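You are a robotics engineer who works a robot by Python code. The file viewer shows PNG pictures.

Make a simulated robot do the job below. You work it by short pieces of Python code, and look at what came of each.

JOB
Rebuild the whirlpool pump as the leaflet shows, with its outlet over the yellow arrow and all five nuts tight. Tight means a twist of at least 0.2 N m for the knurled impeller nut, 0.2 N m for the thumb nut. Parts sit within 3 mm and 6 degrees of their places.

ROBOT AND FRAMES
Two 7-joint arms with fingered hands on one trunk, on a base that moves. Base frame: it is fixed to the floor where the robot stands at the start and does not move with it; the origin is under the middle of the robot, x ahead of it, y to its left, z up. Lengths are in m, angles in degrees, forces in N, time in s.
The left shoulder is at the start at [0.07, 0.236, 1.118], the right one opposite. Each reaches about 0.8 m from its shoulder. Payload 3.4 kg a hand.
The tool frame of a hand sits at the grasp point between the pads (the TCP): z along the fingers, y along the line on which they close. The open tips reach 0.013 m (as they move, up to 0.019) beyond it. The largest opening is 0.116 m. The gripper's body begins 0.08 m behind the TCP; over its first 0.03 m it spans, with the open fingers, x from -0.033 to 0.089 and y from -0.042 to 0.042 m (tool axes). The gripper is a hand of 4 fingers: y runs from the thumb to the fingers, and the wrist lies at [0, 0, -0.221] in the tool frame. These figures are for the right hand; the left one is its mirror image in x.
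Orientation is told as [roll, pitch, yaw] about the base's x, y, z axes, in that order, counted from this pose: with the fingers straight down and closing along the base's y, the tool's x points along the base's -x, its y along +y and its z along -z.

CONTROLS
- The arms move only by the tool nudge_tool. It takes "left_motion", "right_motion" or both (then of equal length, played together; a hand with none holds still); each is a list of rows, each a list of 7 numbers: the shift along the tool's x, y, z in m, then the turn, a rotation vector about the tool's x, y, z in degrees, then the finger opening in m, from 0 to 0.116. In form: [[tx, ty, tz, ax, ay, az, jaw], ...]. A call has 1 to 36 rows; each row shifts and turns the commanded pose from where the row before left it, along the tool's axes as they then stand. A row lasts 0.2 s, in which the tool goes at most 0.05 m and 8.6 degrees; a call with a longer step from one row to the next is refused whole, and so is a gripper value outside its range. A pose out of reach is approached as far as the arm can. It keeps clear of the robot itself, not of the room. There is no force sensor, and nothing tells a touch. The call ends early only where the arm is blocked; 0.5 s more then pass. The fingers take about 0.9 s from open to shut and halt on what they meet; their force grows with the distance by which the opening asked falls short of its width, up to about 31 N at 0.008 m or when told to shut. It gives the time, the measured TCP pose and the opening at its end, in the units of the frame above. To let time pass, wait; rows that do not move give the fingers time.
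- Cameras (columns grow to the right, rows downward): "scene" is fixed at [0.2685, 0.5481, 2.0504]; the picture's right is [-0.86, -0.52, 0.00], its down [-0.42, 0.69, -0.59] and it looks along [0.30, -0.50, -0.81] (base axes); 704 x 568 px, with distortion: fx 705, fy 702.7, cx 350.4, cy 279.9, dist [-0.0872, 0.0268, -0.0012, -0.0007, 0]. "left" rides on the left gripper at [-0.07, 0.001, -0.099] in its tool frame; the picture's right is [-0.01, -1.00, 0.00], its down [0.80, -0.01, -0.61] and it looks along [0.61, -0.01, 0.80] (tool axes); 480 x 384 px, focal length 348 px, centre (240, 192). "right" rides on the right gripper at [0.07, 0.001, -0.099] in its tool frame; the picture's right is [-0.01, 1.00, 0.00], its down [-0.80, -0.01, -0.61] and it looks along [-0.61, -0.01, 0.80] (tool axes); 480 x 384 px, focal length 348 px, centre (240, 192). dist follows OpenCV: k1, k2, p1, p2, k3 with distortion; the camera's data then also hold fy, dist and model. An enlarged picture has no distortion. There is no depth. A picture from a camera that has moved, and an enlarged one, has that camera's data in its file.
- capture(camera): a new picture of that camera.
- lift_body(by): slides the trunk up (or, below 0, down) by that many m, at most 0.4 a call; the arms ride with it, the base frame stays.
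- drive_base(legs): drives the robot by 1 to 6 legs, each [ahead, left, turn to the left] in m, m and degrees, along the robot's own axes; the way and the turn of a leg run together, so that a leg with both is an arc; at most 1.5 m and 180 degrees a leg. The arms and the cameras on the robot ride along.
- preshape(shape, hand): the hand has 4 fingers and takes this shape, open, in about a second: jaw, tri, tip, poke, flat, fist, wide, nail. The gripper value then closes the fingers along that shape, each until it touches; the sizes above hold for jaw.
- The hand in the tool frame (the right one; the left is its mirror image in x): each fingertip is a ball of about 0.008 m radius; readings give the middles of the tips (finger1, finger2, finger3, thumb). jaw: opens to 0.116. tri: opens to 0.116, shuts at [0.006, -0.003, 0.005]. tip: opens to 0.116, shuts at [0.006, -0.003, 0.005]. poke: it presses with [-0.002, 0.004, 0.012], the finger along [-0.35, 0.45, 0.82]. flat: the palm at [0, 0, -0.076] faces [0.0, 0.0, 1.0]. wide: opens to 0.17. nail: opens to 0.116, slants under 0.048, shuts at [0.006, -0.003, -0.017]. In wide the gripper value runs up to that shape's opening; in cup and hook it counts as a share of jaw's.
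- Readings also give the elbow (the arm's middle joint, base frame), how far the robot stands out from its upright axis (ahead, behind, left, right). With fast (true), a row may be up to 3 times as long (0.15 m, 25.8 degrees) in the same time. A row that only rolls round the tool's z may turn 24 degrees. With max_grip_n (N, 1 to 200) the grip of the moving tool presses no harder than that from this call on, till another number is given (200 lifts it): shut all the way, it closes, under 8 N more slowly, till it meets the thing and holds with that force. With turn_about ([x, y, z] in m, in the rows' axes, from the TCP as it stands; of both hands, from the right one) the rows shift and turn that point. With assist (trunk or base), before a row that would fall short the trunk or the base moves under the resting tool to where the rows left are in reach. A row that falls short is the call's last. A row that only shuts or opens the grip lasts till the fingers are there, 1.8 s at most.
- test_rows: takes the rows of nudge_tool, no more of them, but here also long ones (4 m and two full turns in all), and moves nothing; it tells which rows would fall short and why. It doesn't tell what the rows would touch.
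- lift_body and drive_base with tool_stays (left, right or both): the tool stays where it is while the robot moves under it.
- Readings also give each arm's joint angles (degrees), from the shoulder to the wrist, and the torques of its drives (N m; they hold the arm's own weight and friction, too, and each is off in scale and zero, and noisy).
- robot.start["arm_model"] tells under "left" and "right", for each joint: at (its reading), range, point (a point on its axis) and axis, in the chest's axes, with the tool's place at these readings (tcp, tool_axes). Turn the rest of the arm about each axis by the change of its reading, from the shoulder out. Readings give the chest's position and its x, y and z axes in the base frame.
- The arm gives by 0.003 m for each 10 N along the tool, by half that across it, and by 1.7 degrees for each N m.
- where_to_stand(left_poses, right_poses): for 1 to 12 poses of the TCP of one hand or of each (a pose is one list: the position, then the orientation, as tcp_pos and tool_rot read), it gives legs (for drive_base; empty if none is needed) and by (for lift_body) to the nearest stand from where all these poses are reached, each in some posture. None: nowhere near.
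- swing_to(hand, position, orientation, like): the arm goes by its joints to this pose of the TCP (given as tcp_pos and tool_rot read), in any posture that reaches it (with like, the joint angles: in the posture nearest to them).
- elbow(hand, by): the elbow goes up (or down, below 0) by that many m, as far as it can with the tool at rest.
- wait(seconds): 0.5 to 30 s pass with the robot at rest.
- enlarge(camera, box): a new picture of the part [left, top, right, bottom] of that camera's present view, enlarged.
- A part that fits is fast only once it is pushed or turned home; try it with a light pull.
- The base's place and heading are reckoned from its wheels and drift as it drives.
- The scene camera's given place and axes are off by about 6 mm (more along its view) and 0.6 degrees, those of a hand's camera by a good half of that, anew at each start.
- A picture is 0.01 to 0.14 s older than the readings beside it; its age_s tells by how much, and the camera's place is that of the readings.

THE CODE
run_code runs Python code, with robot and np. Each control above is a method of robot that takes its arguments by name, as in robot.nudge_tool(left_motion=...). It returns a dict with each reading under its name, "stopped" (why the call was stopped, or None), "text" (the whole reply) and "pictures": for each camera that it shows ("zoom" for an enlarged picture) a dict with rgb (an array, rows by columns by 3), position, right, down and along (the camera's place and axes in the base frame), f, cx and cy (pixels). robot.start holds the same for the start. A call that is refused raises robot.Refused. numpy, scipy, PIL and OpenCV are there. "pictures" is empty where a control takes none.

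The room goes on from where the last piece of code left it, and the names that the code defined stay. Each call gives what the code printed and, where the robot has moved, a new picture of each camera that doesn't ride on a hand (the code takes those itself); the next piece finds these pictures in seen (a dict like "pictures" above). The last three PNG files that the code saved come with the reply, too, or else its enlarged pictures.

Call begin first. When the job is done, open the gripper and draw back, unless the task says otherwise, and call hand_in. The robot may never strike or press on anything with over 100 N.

Request:
begin()

```text
The code runs in /workdir/runs/start0.
time_s: 0.0
left_tcp_pos: [0.3912, 0.1215, 1.2061]
left_tool_rot: [0.0, 0.0, 0.0]
left_opening: 0.116
left_shape: jaw
left_fingertips: [[-0.0191, 0.0658, 0.0048], [0.0188, 0.0657, 0.0048], [0.0187, -0.0659, 0.0057], [-0.0188, -0.0656, 0.0051]]
left_joint angles: [131.2, 31.3, -86.2, 86.5, -53.6, 115.2, -25.2]
left_joint torques: [9.07, -0.58, 4.12, -3.16, -0.14, -0.07, 0.01]
left_elbow: [0.2558, 0.3538, 1.2852]
right_tcp_pos: [0.3709, -0.2299, 1.1505]
right_tool_rot: [0.0, 0.0, 0.1]
right_opening: 0.116
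right_shape: jaw
right_fingertips: [[0.0195, 0.0653, 0.0053], [-0.0194, 0.0659, 0.005], [-0.0186, -0.0652, 0.0051], [0.019, -0.0673, 0.0054]]
right_joint angles: [-1.6, 146.6, 27.2, 106.3, -30.2, 88.9, 121.4]
right_joint torques: [6.53, 3.03, 2.58, -4.63, -0.04, 0.0, 0.04]
right_elbow: [0.1034, -0.3776, 1.351]
trunk travel left (down, up): [-0.625, 0.315]
robot x, y, heading: [0.0026, -0.0012, -0.0]
stands out: [0.489, 0.263, 0.42, 0.451]
chest position: [0.0029, 0.0006, 1.1178]
chest axes: [[1.0, 0.0, -0.0021], [0.0, 1.0, 0.0003], [0.0021, -0.0003, 1.0]]
at 0 s; pictures: scene
```

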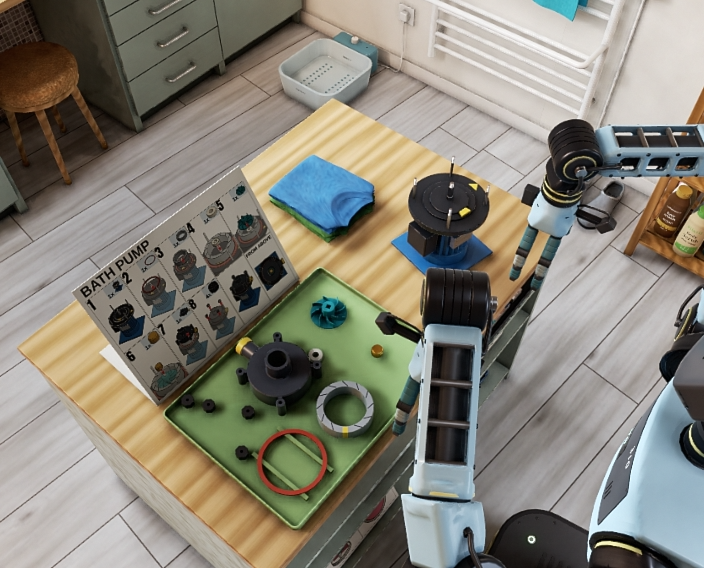

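```python
from PIL import Image
import json, cv2
print({k:v for k,v in robot.start.items() if k not in('pictures','text')})
def sv(p,name,scale=1):
    im=Image.fromarray(np.asarray(p['rgb']).astype(np.uint8))
    if scale!=1: im=im.resize((int(im.width*scale),int(im.height*scale)),Image.LANCZOS)
    im.save(name)
r=robot.enlarge(camera='scene',box=[65,160,305,410]); sv(r['pictures']['zoom'],'a.png')
print({k:v for k,v in r['pictures']['zoom'].items() if k!='rgb'}, r['pictures']['zoom']['rgb'].shape)
r=robot.enlarge(camera='scene',box=[160,270,420,530]); sv(r['pictures']['zoom'],'b.png')
r=robot.enlarge(camera='scene',box=[380,145,510,280]); sv(r['pictures']['zoom'],'c.png')
```

```text
{'stopped': None, 'time_s': 0.0, 'left_tcp_pos': [0.3912, 0.1215, 1.2061], 'left_tool_rot': [0.0, 0.0, 0.0], 'left_opening': 0.116, 'left_shape': 'jaw', 'left_fingertips': [[-0.0191, 0.0658, 0.0048], [0.0188, 0.0657, 0.0048], [0.0187, -0.0659, 0.0057], [-0.0188, -0.0656, 0.0051]], 'left_joint angles': [131.2, 31.3, -86.2, 86.5, -53.6, 115.2, -25.2], 'left_joint torques': [9.07, -0.58, 4.12, -3.16, -0.14, -0.07, 0.01], 'left_elbow': [0.2558, 0.3538, 1.2852], 'right_tcp_pos': [0.3709, -0.2299, 1.1505], 'right_tool_rot': [0.0, 0.0, 0.1], 'right_opening': 0.116, 'right_shape': 'jaw', 'right_fingertips': [[0.0195, 0.0653, 0.0053], [-0.0194, 0.0659, 0.005], [-0.0186, -0.0652, 0.0051], [0.019, -0.0673, 0.0054]], 'right_joint angles': [-1.6, 146.6, 27.2, 106.3, -30.2, 88.9, 121.4], 'right_joint torques': [6.53, 3.03, 2.58, -4.63, -0.04, 0.0, 0.04], 'right_elbow': [0.1034, -0.3776, 1.351], 'trunk travel left (down, up)': [-0.625, 0.315], 'robot x, y, heading': [0.0026, -0.0012, -0.0], 'stands out': [0.489, 0.263, 0.42, 0.451], 'chest position': [0.0029, 0.0006, 1.1178], 'chest axes': [[1.0, 0.0,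 -0.0021], [0.0, 1.0, 0.0003], [0.0021, -0.0003, 1.0]], 'arm_model': {'left': {'at': [131.19, 31.33, -86.16, 86.47, -53.61, 115.16, -25.18], 'range': [[-66.0, 170.0], [-23.0, 147.0], [-147.0, 147.0], [2.0, 144.0], [-164.0, 164.0], [-115.0, 115.0], [-172.0, 172.0]], 'point': [[0.0677, 0.1695, 0.0002], [0.0677, 0.2364, 0.0002], [0.1203, 0.2791, 0.0464], [0.253, 0.3543, 0.1656], [0.3081, 0.2911, 0.2225], [0.3874, 0.1222, 0.3106], [0.3876, 0.1222, 0.2556]], 'axis': [[0.0, -1.0, 0.0003], [-0.6601, 0.0002, 0.7512], [-0.6416, -0.5202, -0.5637], [0.6848, -0.0574, -0.7265], [-0.3843, 0.8185, -0.427], [0.9047, 0.4261, 0.0025], [-0.003, 0.0007, 1.0]], 'slides': [False, False, False, False, False, False, False], 'tcp': [0.3881, 0.1221, 0.0892], 'tool_axes': [[-1.0, -0.0006, -0.003], [-0.0006, 1.0, -0.0007], [0.003, -0.0007, -1.0]]}, 'right': {'at': [-1.62, 146.57, 27.2, 106.34, -30.16, 88.92, 121.41], 'range': [[-66.0, 170.0], [-23.0, 147.0], [-147.0, 147.0], [2.0, 144.0], [-164.0, 164.0], [-115.0, 115.0], [-172.0, 172.0]], 'point': [[0.0677, -0.1689, 0.0003], [0.0677, -0.2358, 0.0003], [0.0694, -0.2809, 0.0688], [0.0993, -0.3754, 0.2351], [0.19, -0.3369, 0.2584], [0.3661, -0.2293, 0.2552], [0.3663, -0.2293, 0.2002]], 'axis': [[0.0, -1.0, 0.0003], [-0.9997, 0.0, 0.0261], [0.0218, -0.5506, 0.8345], [-0.4442, 0.7424, 0.5015], [0.8534, 0.5211, -0.0155], [-0.5212, 0.8535, -0.0011], [0.0034, 0.0008, -1.0]], 'slides': [False, False, False, False, False, False, False], 'tcp': [0.3669, -0.2292, 0.0337], 'tool_axes': [[-1.0, -0.0001, -0.0034], [-0.0001, 1.0, 0.0008], [0.0034, 0.0008, -1.0]]}}}
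{'position': array([0.2685, 0.5481, 2.0504]), 'right': array([-0.8569, -0.5154,  0.    ]), 'down': array([-0.4174,  0.694 , -0.5866]), 'along': array([ 0.3023, -0.5027, -0.8099]), 'f': 1575.4, 'cx': 726.8, 'cy': 272.5, 'age_s': 0.091} (570, 704, 3)
at 0 s; pictures: a.png, b.png, c.png
```

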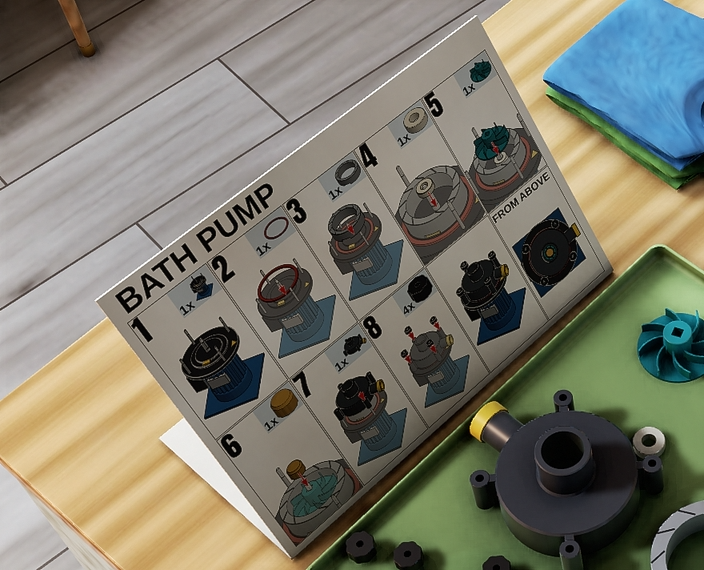

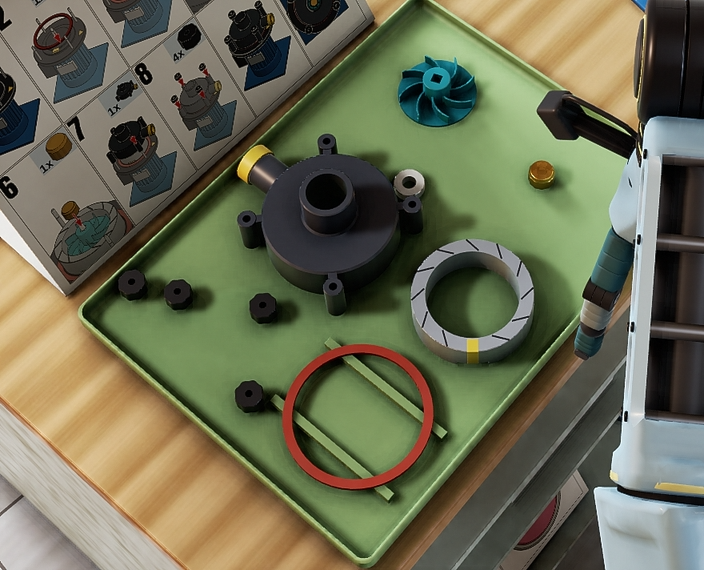

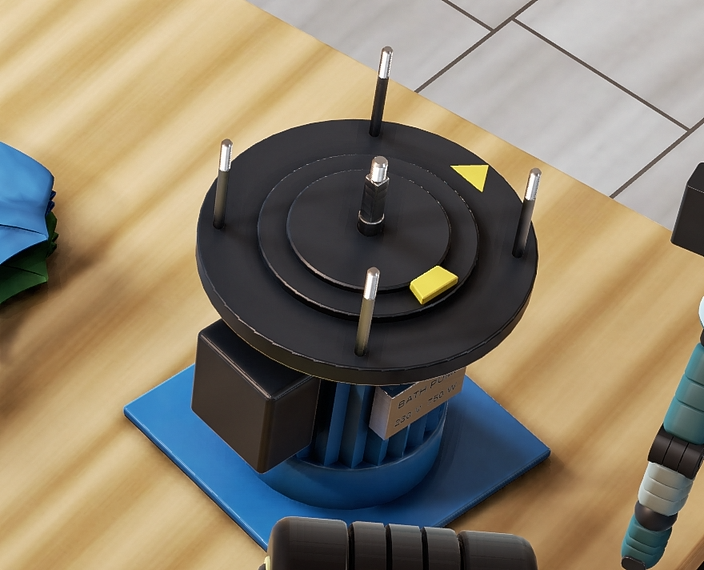

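```python
r=robot.enlarge(camera='scene',box=[95,255,215,350]); sv(r['pictures']['zoom'],'a.png',1.5)
r=robot.enlarge(camera='scene',box=[175,175,295,275]); sv(r['pictures']['zoom'],'b.png',1.5)
r=robot.enlarge(camera='scene',box=[135,305,255,405]); sv(r['pictures']['zoom'],'c.png',1.5)
```

```text
at 0 s; pictures: a.png, b.png, c.png
```

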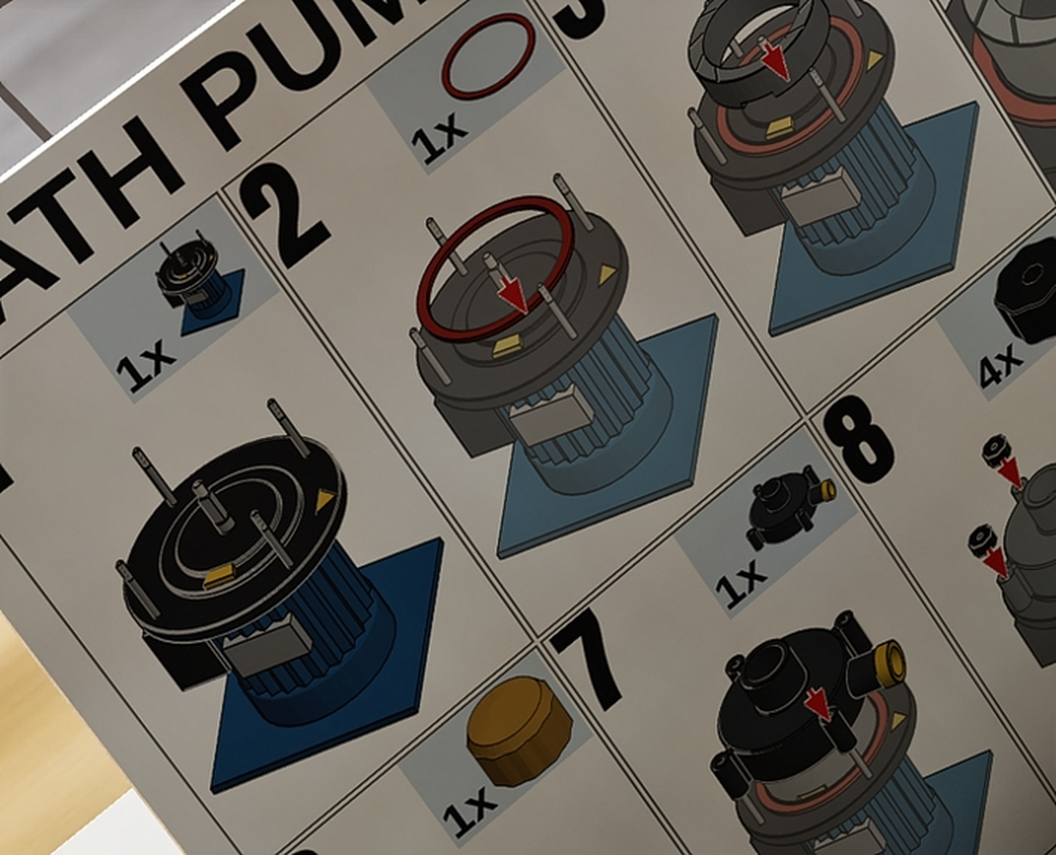

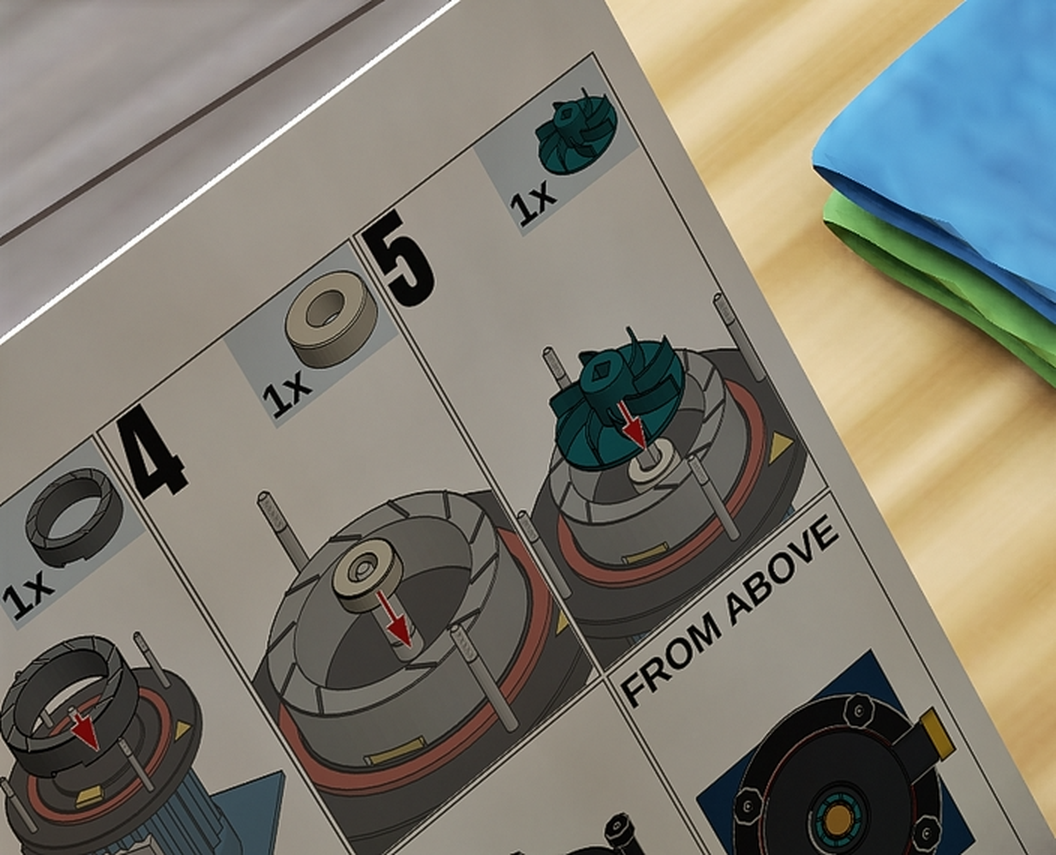

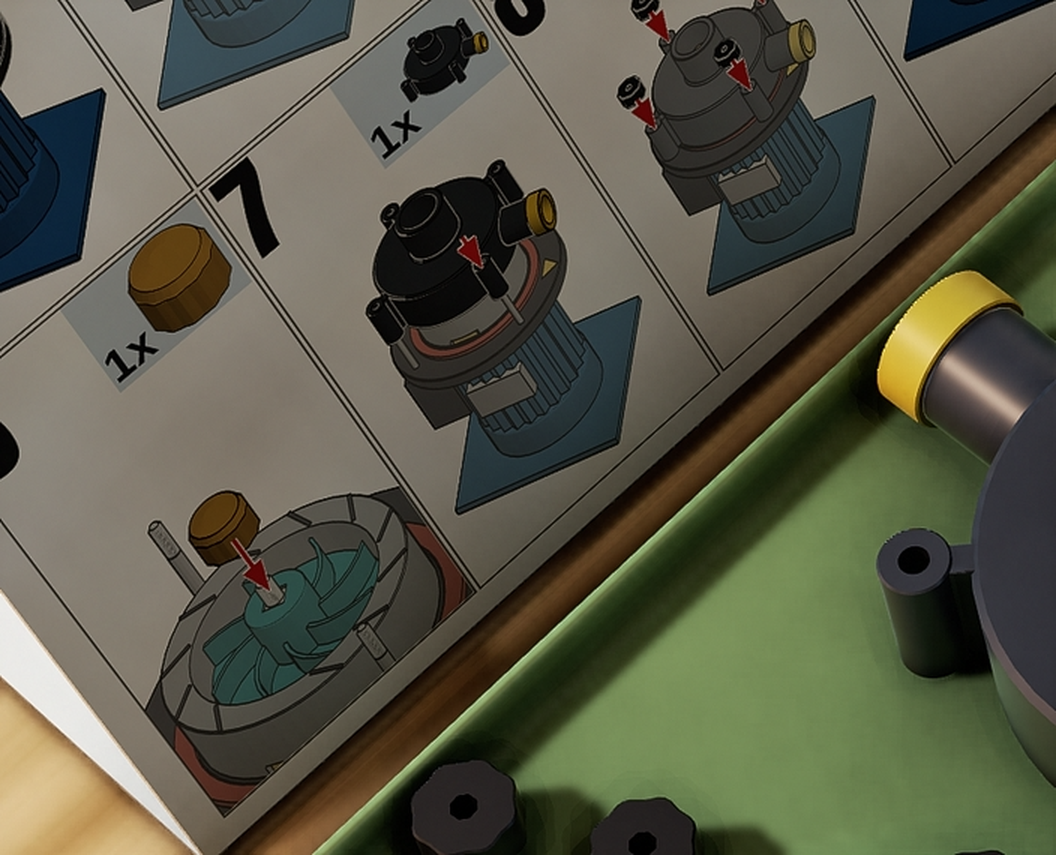

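```python
r=robot.enlarge(camera='scene',box=[205,235,305,320]); sv(r['pictures']['zoom'],'a.png',1.5)
r=robot.capture(camera='left'); sv(r['pictures']['left'],'b.png',1.5); print({k:v for k,v in r['pictures']['left'].items() if k!='rgb'})
r=robot.capture(camera='right'); sv(r['pictures']['right'],'c.png',1.5); print({k:v for k,v in r['pictures']['right'].items() if k!='rgb'})
print(r['text'])
print({k:v for k,v in robot.start['pictures']['scene'].items() if k!='rgb'})
```

```text
{'position': array([0.4626, 0.1215, 1.3051]), 'right': array([ 8.6e-03, -1.0e+00,  7.0e-04]), 'down': array([-0.793 , -0.0063,  0.6093]), 'along': array([-0.6092, -0.0058, -0.793 ]), 'f': 348.3, 'cx': 240.0, 'cy': 192.0, 'age_s': 0.11}
{'position': array([ 0.3024, -0.2317,  1.2492]), 'right': array([ 0.0086,  1.    , -0.0013]), 'down': array([ 0.7953, -0.006 ,  0.6061]), 'along': array([ 0.6061, -0.0062, -0.7953]), 'f': 348.3, 'cx': 240.0, 'cy': 192.0, 'age_s': 0.101}
taken
{'position': array([0.2685, 0.5481, 2.0504]), 'right': array([-0.8569, -0.5154,  0.    ]), 'down': array([-0.4174,  0.694 , -0.5866]), 'along': array([ 0.3023, -0.5027, -0.8099]), 'f': 705.0, 'cx': 350.4, 'cy': 279.9, 'fy': 702.7, 'dist': array([-0.0872,  0.0268, -0.0012, -0.0007,  0.    ]), 'model': 'radial', 'age_s': 0.091}
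at 0 s; pictures: a.png, b.png, c.png
```

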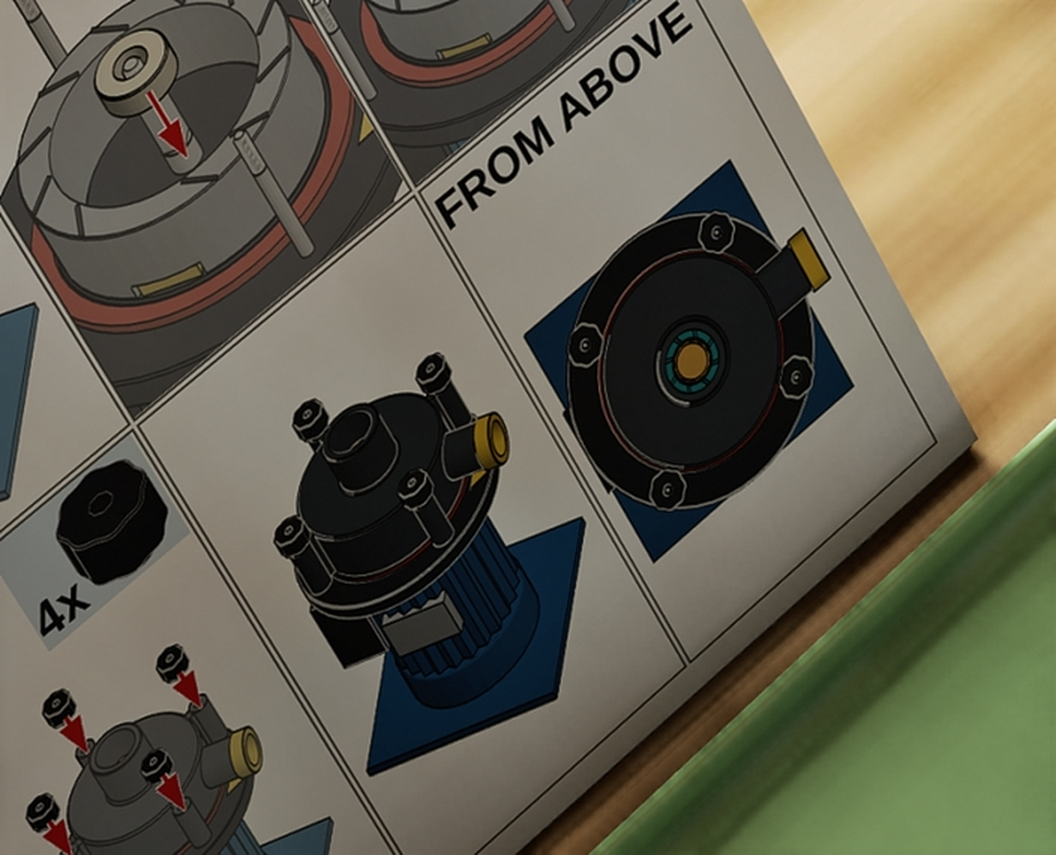

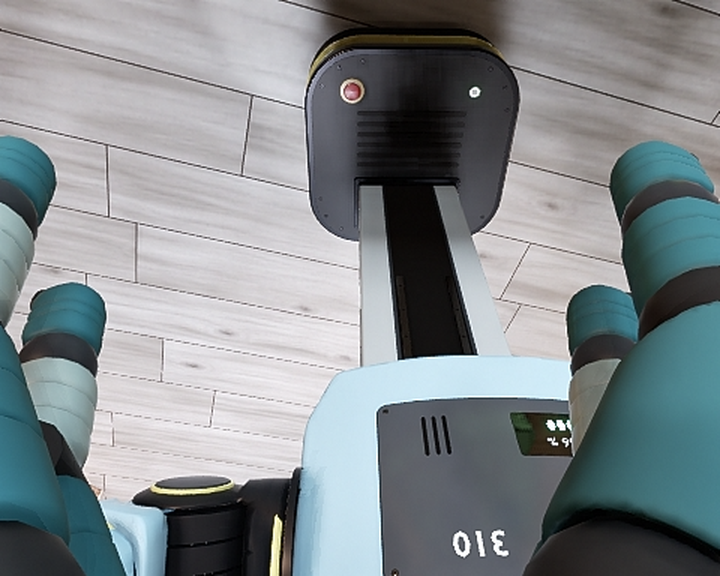

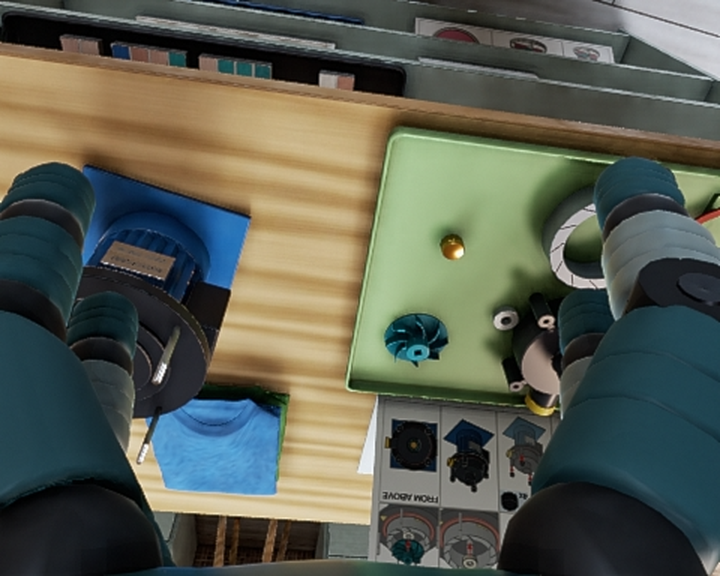

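```python
from scipy.spatial.transform import Rotation as Rot
from scipy.optimize import least_squares
from PIL import ImageDraw
np.set_printoptions(precision=4,suppress=True,linewidth=160)
R0=np.diag([-1.,1,-1])
def rpy2R(rpy): return Rot.from_euler('xyz',rpy,degrees=True).as_matrix()@R0
def R2rpy(R): return Rot.from_matrix(R@R0.T).as_euler('xyz',degrees=True)
def camR(p):
    M=np.array([p['right'],p['down'],p['along']],float)
    U,_,Vt=np.linalg.svd(M); return U@Vt
def ray(p,u,v):
    if 'dist' in p and p['dist'] is not None:
        K=np.array([[p['f'],0,p['cx']],[0,p.get('fy',p['f']),p['cy']],[0,0,1]])
        x,y=cv2.undistortPoints(np.array([[[u,v]]],float),K,np.array(p['dist'],float))[0,0]
    else: x,y=(u-p['cx'])/p['f'],(v-p['cy'])/p['f']
    d=camR(p).T@np.array([x,y,1.]); return np.array(p['position'],float),d/np.linalg.norm(d)
def proj(p,P):
    P=np.atleast_2d(P); c=(P-np.array(p['position']))@camR(p).T
    if 'dist' in p and p['dist'] is not None:
        K=np.array([[p['f'],0,p['cx']],[0,p.get('fy',p['f']),p['cy']],[0,0,1]])
        return cv2.projectPoints(c,np.zeros(3),np.zeros(3),K,np.array(p['dist'],float))[0][:,0]
    return np.stack([c[:,0]/c[:,2]*p['f']+p['cx'],c[:,1]/c[:,2]*p['f']+p['cy']],1)
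def onz(p,u,v,z):
    o,d=ray(p,u,v); return o+d*(z-o[2])/d[2]
def tri(obs):
    A=np.zeros((3,3));b=np.zeros(3);rs=[]
    for p,u,v in obs:
        o,d=ray(p,u,v); M=np.eye(3)-np.outer(d,d); A+=M;b+=M@o; rs.append((o,M))
    X=np.linalg.solve(A,b); return X,[round(float(np.linalg.norm(M@(X-o))),4) for o,M in rs]
S0=robot.start['pictures']['scene']; PR0=r['pictures']['right']
for n,s,h in [('brass',(377,350),(452,246)),('imp',(328,305),(418,353)),('spacer',(316,354),(505,320)),('plate corner',(492,252),(85,166)),('tray corner',(320,267),(348,390)),('stud',(451,183),(160,380))]:
    print(n,tri([(S0,*s),(PR0,h[0]/1.5,h[1]/1.5)]))
```

```text
brass (array([ 0.6138, -0.1303,  0.7562]), [0.0057, 0.0057])
imp (array([ 0.7538, -0.1615,  0.7819]), [0.0058, 0.0058])
spacer (array([ 0.7188, -0.0549,  0.7598]), [0.0066, 0.0066])
plate corner (array([ 0.514 , -0.5029,  0.7579]), [0.0082, 0.0082])
tray corner (array([ 0.8292, -0.2481,  0.7726]), [0.0077, 0.0077])
stud (array([ 0.6011, -0.3991,  0.9937]), [0.0216, 0.0216])
at 0 s; pictures: none, as the robot has not moved
```

```python
for n,s in [('edge1',(285,565)),('edge2',(385,445)),('edge3',(525,275)),('farL',(20,348)),('farR',(335,100)),('tray fl',(298,528)),('tray bl',(165,412)),('tray br',(320,267)),
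   ('gasket',(293,462)),('diff',(345,412)),('housing',(279,380)),('nut1',(187,403)),('nut2',(209,407)),('nut3',(249,413)),('nut4',(242,453)),('plateL',(391,243)),('plateR',(492,252)),('leaf l',(158,405)),('leaf r',(300,282))]:
    print(n,onz(S0,*s,0.755))
for h in [(0,45),(380,95),(719,140)]: print(onz(PR0,h[0]/1.5,h[1]/1.5,0.755))
PL0=robot.capture(camera='left')['pictures']['left']
for z in (0.0,0.1,0.2,0.3):
    print(z,[onz(PL0,u/1.5,v/1.5,z)[:2] for u,v in [(400,28),(305,90),(520,90),(330,238)]])
print(robot.test_rows(right_motion=[[0,0,0.1,0,0,0,0.116]])['text'])
```

```text
edge1 [0.5282 0.3412 0.755 ]
edge2 [0.4888 0.0508 0.755 ]
edge3 [ 0.416  -0.4742  0.755 ]
farL [1.2686 0.2677 0.755 ]
farR [ 1.1108 -0.7688  0.755 ]
tray fl [0.5448 0.2738 0.755 ]
tray bl [0.9019 0.2188 0.755 ]
tray br [ 0.8309 -0.2514  0.755 ]
gasket [0.6231 0.1724 0.755 ]
diff [0.5923 0.0306 0.755 ]
housing [0.7464 0.0391 0.755 ]
nut1 [0.8764 0.1796 0.755 ]
nut2 [0.8327 0.1634 0.755 ]
nut3 [0.7558 0.132  0.755 ]
nut4 [0.7177 0.2085 0.755 ]
plateL [ 0.7255 -0.3978  0.755 ]
plateR [ 0.5092 -0.4965  0.755 ]
leaf l [0.9241 0.2141 0.755 ]
leaf r [ 0.8468 -0.1921  0.755 ]
[ 0.4081 -0.5496  0.755 ]
[ 0.454  -0.2151  0.755 ]
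[0.4998 0.1168 0.755 ]
0.0 [array([0.2079, 0.0272]), array([0.068 , 0.2513]), array([ 0.0724, -0.2733]), array([-0.3557,  0.2016])]
0.1 [array([0.2274, 0.0344]), array([0.0982, 0.2414]), array([ 0.1023, -0.243 ]), array([-0.293 ,  0.1954])]
0.2 [array([0.2469, 0.0417]), array([0.1285, 0.2315]), array([ 0.1322, -0.2128]), array([-0.2303,  0.1893])]
0.3 [array([0.2664, 0.0489]), array([0.1587, 0.2215]), array([ 0.1621, -0.1825]), array([-0.1676,  0.1832])]
every row is in reach
right fingertips at the last pose, as now bent (base frame): [[0.351, -0.163, 1.046], [0.389, -0.163, 1.046], [0.389, -0.295, 1.046], [0.351, -0.295, 1.046]]
at 0 s; pictures: scene
```

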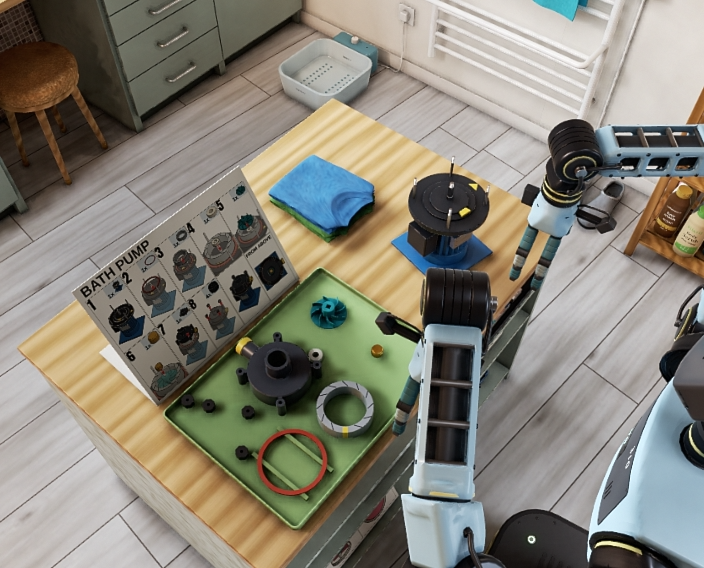

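```python
r=robot.enlarge(camera='scene',box=[380,300,640,568]); Z=r['pictures']['zoom']; sv(Z,'a.png',1.3)
for sh in ['tri','tip','nail','jaw']:
    r=robot.preshape(shape=sh,hand='right'); print(sh,r['right_fingertips'],r['right_opening'])
    for op in (0.05,0.025,0.116):
        r=robot.nudge_tool(right_motion=[[0,0,0,0,0,0,op]]); print('  ',op,r['right_fingertips'],r['right_opening'])
print(r['text']); print(r['pictures'].keys())
```

```text
tri [[0.0195, 0.0653, 0.0053], [-0.0194, 0.0659, 0.005], [-0.0186, -0.0652, 0.0051], [0.019, -0.0673, 0.0054]] 0.116
   0.05 [[0.0192, 0.033, 0.0051], [-0.0185, 0.0334, 0.0051], [-0.0184, -0.0321, 0.0048], [0.0195, -0.0327, 0.0039]] 0.0503
   0.025 [[0.0191, 0.0201, 0.0041], [-0.0202, 0.0193, 0.0045], [-0.0193, -0.0206, 0.0038], [0.0193, -0.0206, 0.0044]] 0.0247
   0.116 [[0.0183, 0.065, 0.005], [-0.0184, 0.0662, 0.0047], [-0.019, -0.0668, 0.005], [0.018, -0.066, 0.0049]] 0.1162
tip [[0.0183, 0.065, 0.005], [-0.0184, 0.0662, 0.0047], [-0.019, -0.0668, 0.005], [0.018, -0.066, 0.0049]] 0.1162
   0.05 [[0.019, 0.0328, 0.0036], [-0.0189, 0.0326, 0.0037], [-0.0185, -0.0321, 0.0038], [0.0185, -0.0318, 0.004]] 0.0497
   0.025 [[0.0188, 0.0198, 0.0039], [-0.0189, 0.0194, 0.0039], [-0.0193, -0.0206, 0.0046], [0.019, -0.0209, 0.0038]] 0.0257
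   0.116 [[0.0189, 0.065, 0.0049], [-0.019, 0.0653, 0.0054], [-0.0188, -0.0653, 0.0051], [0.0188, -0.0659, 0.0044]] 0.1157
nail [[0.0189, 0.065, 0.0049], [-0.019, 0.0653, 0.0054], [-0.0188, -0.0653, 0.0051], [0.0188, -0.0659, 0.0044]] 0.1157
   0.05 [[0.0194, 0.0293, -0.0134], [-0.0191, 0.0287, -0.013], [-0.0191, -0.0294, -0.0125], [0.0187, -0.0301, -0.0123]] 0.0497
   0.025 [[0.0186, 0.0196, -0.0184], [-0.0182, 0.021, -0.0173], [-0.0192, -0.0197, -0.018], [0.0189, -0.0212, -0.0168]] 0.0251
   0.116 [[0.0189, 0.0656, 0.0052], [-0.0192, 0.0659, 0.0055], [-0.0191, -0.0668, 0.005], [0.019, -0.0652, 0.0049]] 0.1161
jaw [[0.0189, 0.0656, 0.0052], [-0.0192, 0.0659, 0.0055], [-0.0191, -0.0668, 0.005], [0.019, -0.0652, 0.0049]] 0.1161
   0.05 [[0.0193, 0.032, 0.0054], [-0.0186, 0.0323, 0.0046], [-0.0199, -0.0322, 0.0047], [0.0202, -0.0324, 0.0046]] 0.0484
   0.025 [[0.019, 0.0212, 0.0042], [-0.0193, 0.0195, 0.0043], [-0.0189, -0.0211, 0.0038], [0.0189, -0.0214, 0.004]] 0.0267
   0.116 [[0.0189, 0.0662, 0.0052], [-0.0195, 0.0654, 0.0052], [-0.0185, -0.0659, 0.0051], [0.0184, -0.0667, 0.0054]] 0.1161
time_s: 21.4
left_tcp_pos: [0.391, 0.1214, 1.2063]
left_tool_rot: [0.0, 0.0, 0.0]
left_opening: 0.116
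left_shape: jaw
left_fingertips: [[-0.0191, 0.0658, 0.0048], [0.0188, 0.0657, 0.0048], [0.0187, -0.0659, 0.0057], [-0.0188, -0.0656, 0.0051]]
left_joint angles: [131.2, 31.3, -86.1, 86.4, -53.6, 115.2, -25.2]
left_joint torques: [9.21, -0.7, 4.08, -3.26, -0.13, -0.05, 0.02]
left_elbow: [0.2541, 0.3547, 1.2861]
right_tcp_pos: [0.3706, -0.2278, 1.1508]
right_tool_rot: [0.0, 0.1, 0.1]
right_opening: 0.1161
right_shape: jaw
right_fingertips: [[0.0189, 0.0662, 0.0052], [-0.0195, 0.0654, 0.0052], [-0.0185, -0.0659, 0.0051], [0.0184, -0.0667, 0.0054]]
right_joint angles: [-1.5, 146.6, 27.3, 106.4, -30.0, 89.0, 121.5]
right_joint torques: [6.4, 2.96, 2.75, -4.6, -0.04, 0.02, 0.01]
right_elbow: [0.0993, -0.3739, 1.3528]
right joints allow a turn about the tool's z of: [50.0, -320.0]
trunk travel left (down, up): [-0.625, 0.315]
robot x, y, heading: [0.0026, -0.0012, -0.0]
stands out: [0.489, 0.263, 0.42, 0.451]
chest position: [0.0029, 0.0006, 1.1178]
chest axes: [[1.0, 0.0, -0.0021], [0.0, 1.0, 0.0003], [0.0021, -0.0003, 1.0]]
dict_keys([])
at 21 s; pictures: scene, a.png
```

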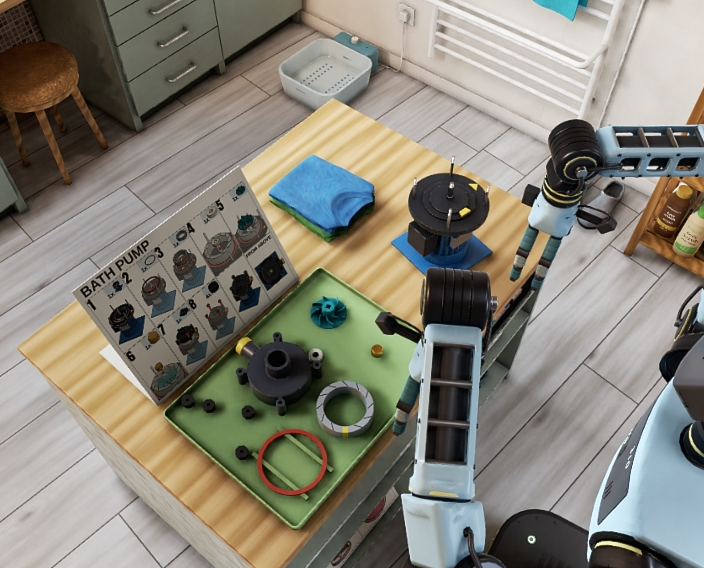

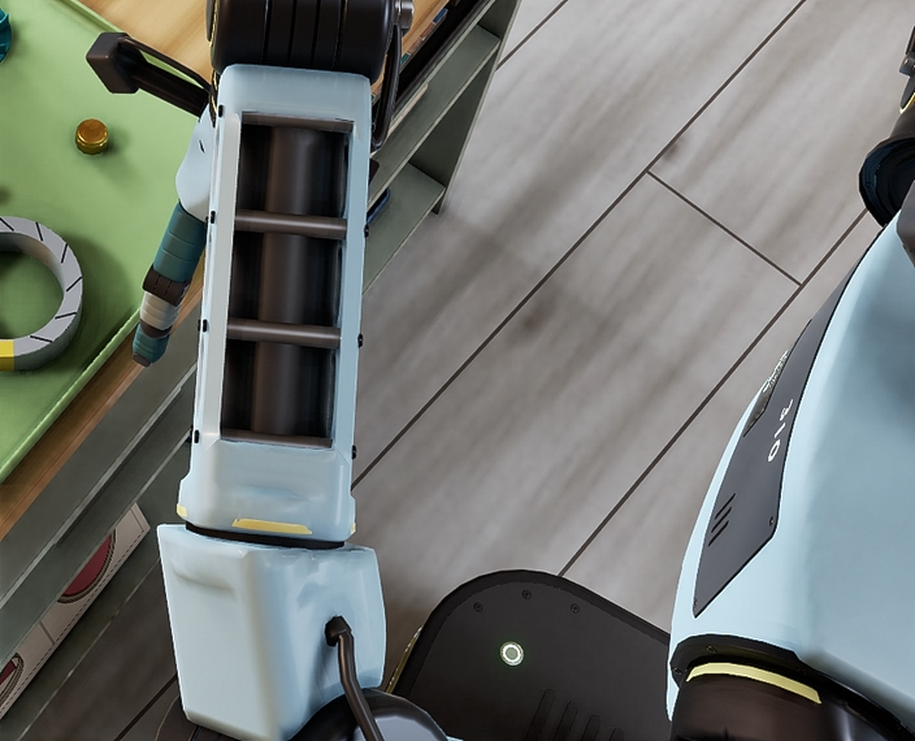

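```python
c8,s8=np.cos(np.radians(-8)),np.sin(np.radians(-8))
U=np.array([c8,s8,0]);V=np.array([-s8,c8,0])
p=onz(Z,437/1.3,212/1.3,0.0); print(p,p@U,p@V)
ST={}
def upd(r):
    ST.update({k:v for k,v in r.items() if k!='pictures'}); 
    if r.get('stopped'): print('STOPPED:',r['stopped'])
    return r
r=upd(robot.drive_base(legs=[[0,0,-8],[0.10,0.15,0]]))
print(r['text'])
```

```text
[ 0.3906 -0.6432  0.    ] 0.47629303826085706 -0.5825908746926903
time_s: 23.9
left_tcp_pos: [0.526, 0.2007, 1.2055]
left_tool_rot: [-0.2, 0.2, -8.1]
left_opening: 0.116
left_shape: jaw
left_fingertips: [[-0.0191, 0.0658, 0.0048], [0.0188, 0.0657, 0.0048], [0.0187, -0.0659, 0.0057], [-0.0188, -0.0656, 0.0051]]
left_joint angles: [131.1, 31.3, -86.2, 86.4, -53.6, 115.2, -25.2]
left_joint torques: [9.76, -0.51, 4.49, -2.84, -0.05, -0.13, 0.06]
left_elbow: [0.4231, 0.4466, 1.2811]
right_tcp_pos: [0.4539, -0.1419, 1.1499]
right_tool_rot: [0.0, 0.2, -8.0]
right_opening: 0.1161
right_shape: jaw
right_fingertips: [[0.0189, 0.0662, 0.0052], [-0.0195, 0.0654, 0.0052], [-0.0185, -0.0659, 0.0051], [0.0184, -0.0667, 0.0054]]
right_joint angles: [-1.5, 146.6, 27.2, 106.5, -30.0, 89.0, 121.5]
right_joint torques: [6.83, 2.62, 2.56, -4.47, 0.0, 0.12, 0.04]
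right_elbow: [0.1676, -0.2513, 1.3536]
trunk travel left (down, up): [-0.625, 0.315]
robot x, y, heading: [0.1166, 0.1346, -8.1]
stands out: [0.49, 0.263, 0.421, 0.45]
chest position: [0.1229, 0.1352, 1.1188]
chest axes: [[0.9903, -0.1391, -0.0029], [0.1391, 0.9903, -0.0009], [0.003, 0.0005, 1.0]]
at 24 s; pictures: scene
```

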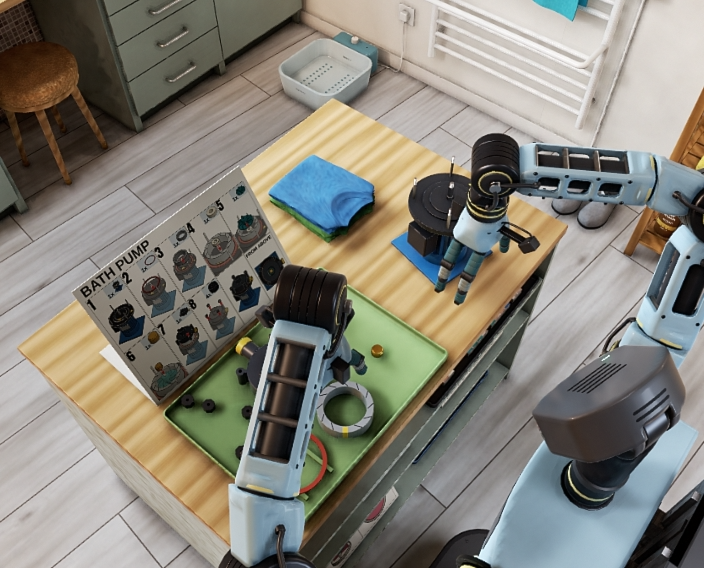

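```python
def pose(h): return np.array(ST[h+'_tcp_pos'],float), rpy2R(ST[h+'_tool_rot'])
OP={'left':0.116,'right':0.116}
def mkrows(p0,Ra,wps,op,vs=0.04,va=8.0):
    rows=[];p=p0.copy();R=Ra.copy()
    for (p1,R1) in wps:
        rv=Rot.from_matrix(R.T@R1).as_rotvec(); ang=np.degrees(np.linalg.norm(rv))
        n=max(1,int(np.ceil(max(np.linalg.norm(p1-p)/vs,ang/va))))
        dp=(p1-p)/n; dR=Rot.from_rotvec(rv/n).as_matrix()
        for i in range(n):
            rows.append([*(R.T@dp),*np.degrees(rv/n),op]); R=R@dR
        p=p1.copy()
    return [[float(x) for x in r_] for r_ in rows]
def play(h,rows,**kw):
    r=None
    for i in range(0,len(rows),36):
        r=upd(robot.nudge_tool(**{h+'_motion':rows[i:i+36]},**kw))
        if r.get('stopped'): break
    return r
def show(h='right'):
    print(h,ST[h+'_tcp_pos'],ST[h+'_tool_rot'],'op',ST[h+'_opening'],'q',ST[h+'_joint angles'],'tau',ST[h+'_joint torques'],'t',ST['time_s'])
def goto(h,p1,rpy=None,op=None,vs=0.04,va=8.0,quiet=False,**kw):
    p,R=pose(h)
    if op is not None: OP[h]=op
    R1=R if rpy is None else (rpy2R(rpy) if np.ndim(rpy)==1 else rpy)
    r=play(h,mkrows(p,R,[(np.array(p1,float),R1)],OP[h],vs,va),**kw)
    if not quiet: show(h)
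    return r
def test(h,p1,rpy):
    p,R=pose(h); rows=mkrows(p,R,[(np.array(p1,float),rpy2R(rpy))],OP[h],0.08,16)
    return robot.test_rows(**{h+'_motion':rows})['text']
def cap(c): return robot.capture(camera=c)['pictures'][c]
def zoom(c,box): return robot.enlarge(camera=c,box=[float(b) for b in box])['pictures']['zoom']
print(test('left',[0.45,0.42,1.15],[0,0,-8]))
r=goto('left',[0.45,0.42,1.15],[0,0,-8]); print(r['text'])
PL=cap('left'); sv(PL,'a.png',1.5)
```

```text
left hand would fall short: row 3 (row 3: joint 1, 6 at its end (1 is at the shoulder); short by 0.035 m and 0.0 degrees; another posture of the arm reaches the last pose; with assist the robot looks for a place from which the rows are in reach)
left fingertips at the last pose, as now bent (base frame): [[0.476, 0.483, 1.146], [0.438, 0.488, 1.146], [0.42, 0.357, 1.146], [0.458, 0.352, 1.146]]
left [0.4616, 0.3869, 1.1604] [-0.1, 0.1, -8.1] op 0.116 q [169.1, 68.8, -124.4, 115.9, -48.1, 115.4, -41.5] tau [5.01, -6.88, 3.78, -3.39, -0.11, -0.05, 0.04] t 26.4
time_s: 26.4
left_tcp_pos: [0.4616, 0.3869, 1.1604]
left_tool_rot: [-0.1, 0.1, -8.1]
left_opening: 0.116
left_shape: jaw
left_fingertips: [[-0.0191, 0.0658, 0.0048], [0.0188, 0.0657, 0.0048], [0.0187, -0.0659, 0.0057], [-0.0188, -0.0656, 0.0051]]
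left_joint angles: [169.1, 68.8, -124.4, 115.9, -48.1, 115.4, -41.5]
left_joint torques: [5.01, -6.88, 3.78, -3.39, -0.11, -0.05, 0.04]
left_elbow: [0.2927, 0.5986, 1.2375]
left hand out of reach, approached as far as the arm can: row 6 (row 6: joint 1, 6 at its end (1 is at the shoulder); short by 0.036 m and 0.0 degrees)
right_tcp_pos: [0.4544, -0.1438, 1.1511]
right_tool_rot: [0.1, 0.1, -8.0]
right_opening: 0.1161
right_shape: jaw
right_fingertips: [[0.0189, 0.0662, 0.0052], [-0.0195, 0.0654, 0.0052], [-0.0185, -0.0659, 0.0051], [0.0184, -0.0667, 0.0054]]
right_joint angles: [-1.6, 146.6, 27.2, 106.5, -30.1, 88.9, 121.5]
right_joint torques: [6.86, 2.43, 2.81, -4.49, -0.02, 0.01, 0.0]
right_elbow: [0.1705, -0.2511, 1.355]
left joints allow a turn about the tool's z of: [130.0, -210.0]
trunk travel left (down, up): [-0.625, 0.315]
robot x, y, heading: [0.1167, 0.1345, -8.1]
stands out: [0.419, 0.263, 0.555, 0.45]
chest position: [0.1213, 0.1345, 1.1192]
chest axes: [[0.9903, -0.1393, -0.0015], [0.1393, 0.9903, -0.0004], [0.0015, 0.0002, 1.0]]
at 26 s; pictures: scene, a.png
```

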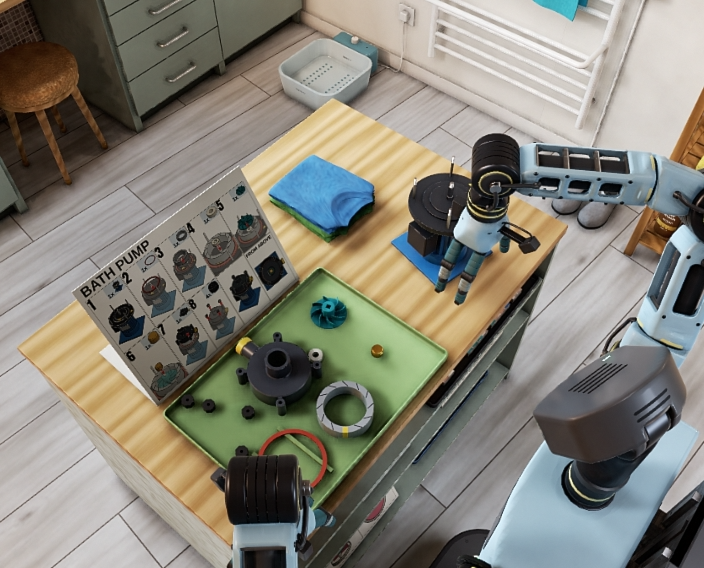

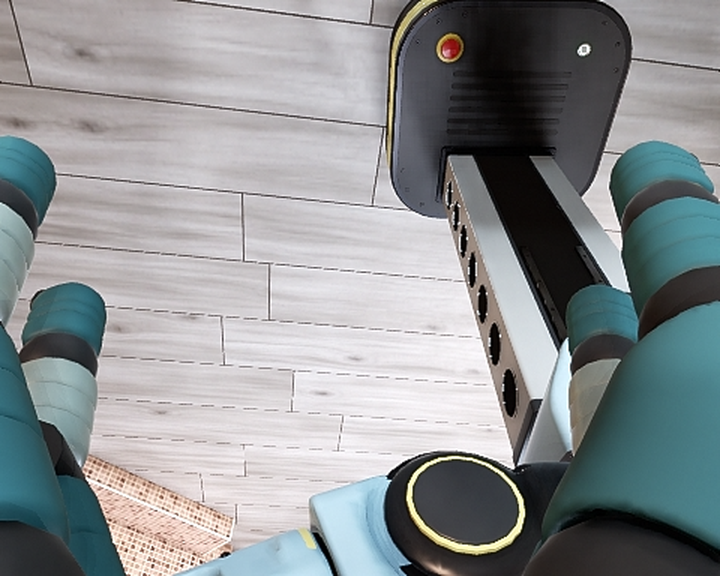

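```python
print(test('left',[0.45,0.42,1.05],[0,0,82]))
r=goto('left',[0.45,0.42,1.05],[0,0,82]); 
PL=cap('left'); sv(PL,'a.png',1.5)
```

```text
left hand would fall short: row 6 (row 6: joint 1, 6 at its end (1 is at the shoulder); short by 0.02 m and 16.0 degrees; another posture of the arm reaches the last pose; with assist the robot looks for a place from which the rows are in reach)
left fingertips at the last pose, as now bent (base frame): [[0.386, 0.448, 1.043], [0.381, 0.41, 1.043], [0.511, 0.393, 1.043], [0.517, 0.43, 1.043]]
left [0.4526, 0.4126, 1.0704] [-0.2, -0.1, 63.5] op 0.116 q [166.7, 87.3, -128.9, 131.4, -61.2, 115.3, 30.9] tau [3.76, -7.75, 3.75, -2.82, -0.13, -0.11, -0.02] t 28.9
at 29 s; pictures: scene, a.png
```

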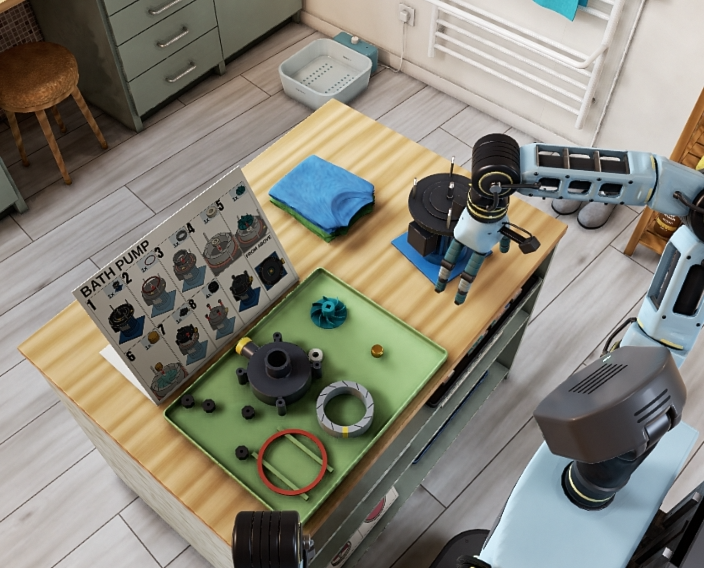

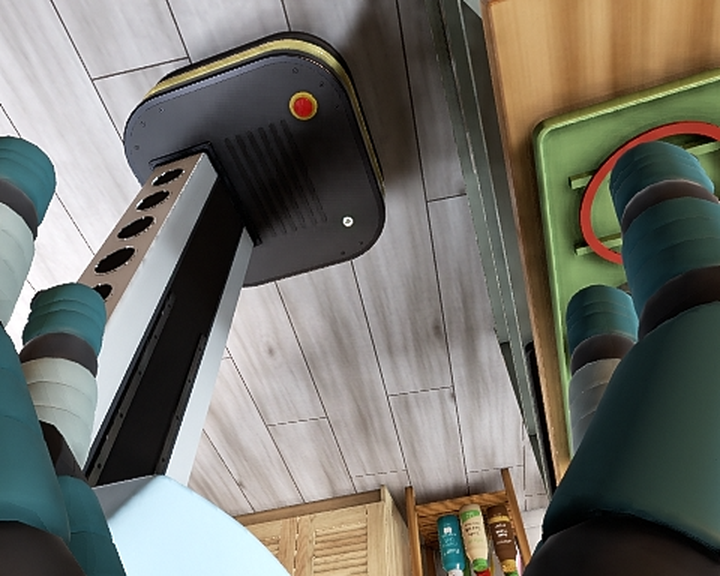

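```python
for z in (0.05,0.1,0.15,0.2): print(z,onz(PL,372/1.5,140/1.5,z)@U, onz(PL,384/1.5,200/1.5,z)@U)
print('cab',onz(PL,455/1.5,130/1.5,0.05)@U,onz(PL,478/1.5,250/1.5,0.05)@U,'top',onz(PL,505/1.5,150/1.5,0.755)@U)
```

```text
0.05 0.30587990129587395 0.2896259502208207
0.1 0.3105949496178376 0.2950677894153946
0.15 0.31530999793980125 0.3005096286099684
0.2 0.32002504626176503 0.30595146780454224
cab 0.4852301817932835 0.4777576381309532 top 0.4746263317448469
at 29 s; pictures: none, as the robot has not moved
```

```python
r=upd(robot.drive_base(legs=[[0.11,0,0]])); print(r['robot x, y, heading']); show('right'); show('left')
for n,p in [('pump',[0.615,-0.445,0.93]),('pumphigh',[0.615,-0.445,1.05]),('gasket',[0.62,0.172,0.77]),('imp',[0.754,-0.16,0.78]),('housing',[0.73,0.05,0.81]),('nut4',[0.717,0.208,0.77]),('nut2',[0.83,0.165,0.77])]:
    print(n,test('right',p,[0,0,-8]).split('\n')[0])
```

```text
[0.2272, 0.1214, -8.2]
right [0.5621, -0.1574, 1.1516] [0.1, 0.0, -8.1] op 0.1161 q [-1.5, 146.6, 27.2, 106.5, -30.1, 88.9, 121.5] tau [5.92, 3.31, 2.59, -4.83, -0.11, -0.06, -0.05] t 30.8
left [0.5604, 0.3962, 1.0711] [-0.2, -0.1, 63.3] op 0.116 q [166.8, 87.4, -128.8, 131.4, -61.1, 115.4, 30.9] tau [3.63, -7.82, 3.51, -2.93, -0.25, -0.12, -0.02] t 30.8
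pump every row is in reach
pumphigh every row is in reach
gasket right hand would fall short: row 4, 5, 6, 7 (row 4: joint 1, 2, 7 at its end (1 is at the shoulder); short by 0.045 m and 0.0 degrees; another posture of the arm reaches the last pose; with assist the robot looks for a place from which the rows are in reach)
imp right hand would fall short: row 5, 6 (row 5: joint 1, 2 at its end (1 is at the shoulder); short by 0.006 m and 0.0 degrees; another posture of the arm reaches the last pose; with assist the robot looks for a place from which the rows are in reach)
housing right hand would fall short: row 4, 5, 6 (row 4: joint 1, 2 at its end (1 is at the shoulder); short by 0.042 m and 0.0 degrees; another posture of the arm reaches the last pose; with assist the robot looks for a place from which the rows are in reach)
nut4 right hand would fall short: row 3, 4, 5, 6, 7 (row 3: joint 1, 2 at its end (1 is at the shoulder); short by 0.018 m and 0.0 degrees; the last pose is in reach with the trunk moved by -0.1 m; with assist the robot looks for a place from which the rows are in reach)
nut2 right hand would fall short: row 4, 5, 6, 7, 8 (row 4: joint 1, 2 at its end (1 is at the shoulder); short by 0.073 m and 0.0 degrees; no clear posture reaches the last pose from here; it does with the base 0.071 m ahead and 0.071 to the left and the trunk moved by -0.15; with assist the robot looks for a place from which the rows are in reach)
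at 31 s; pictures: scene
```

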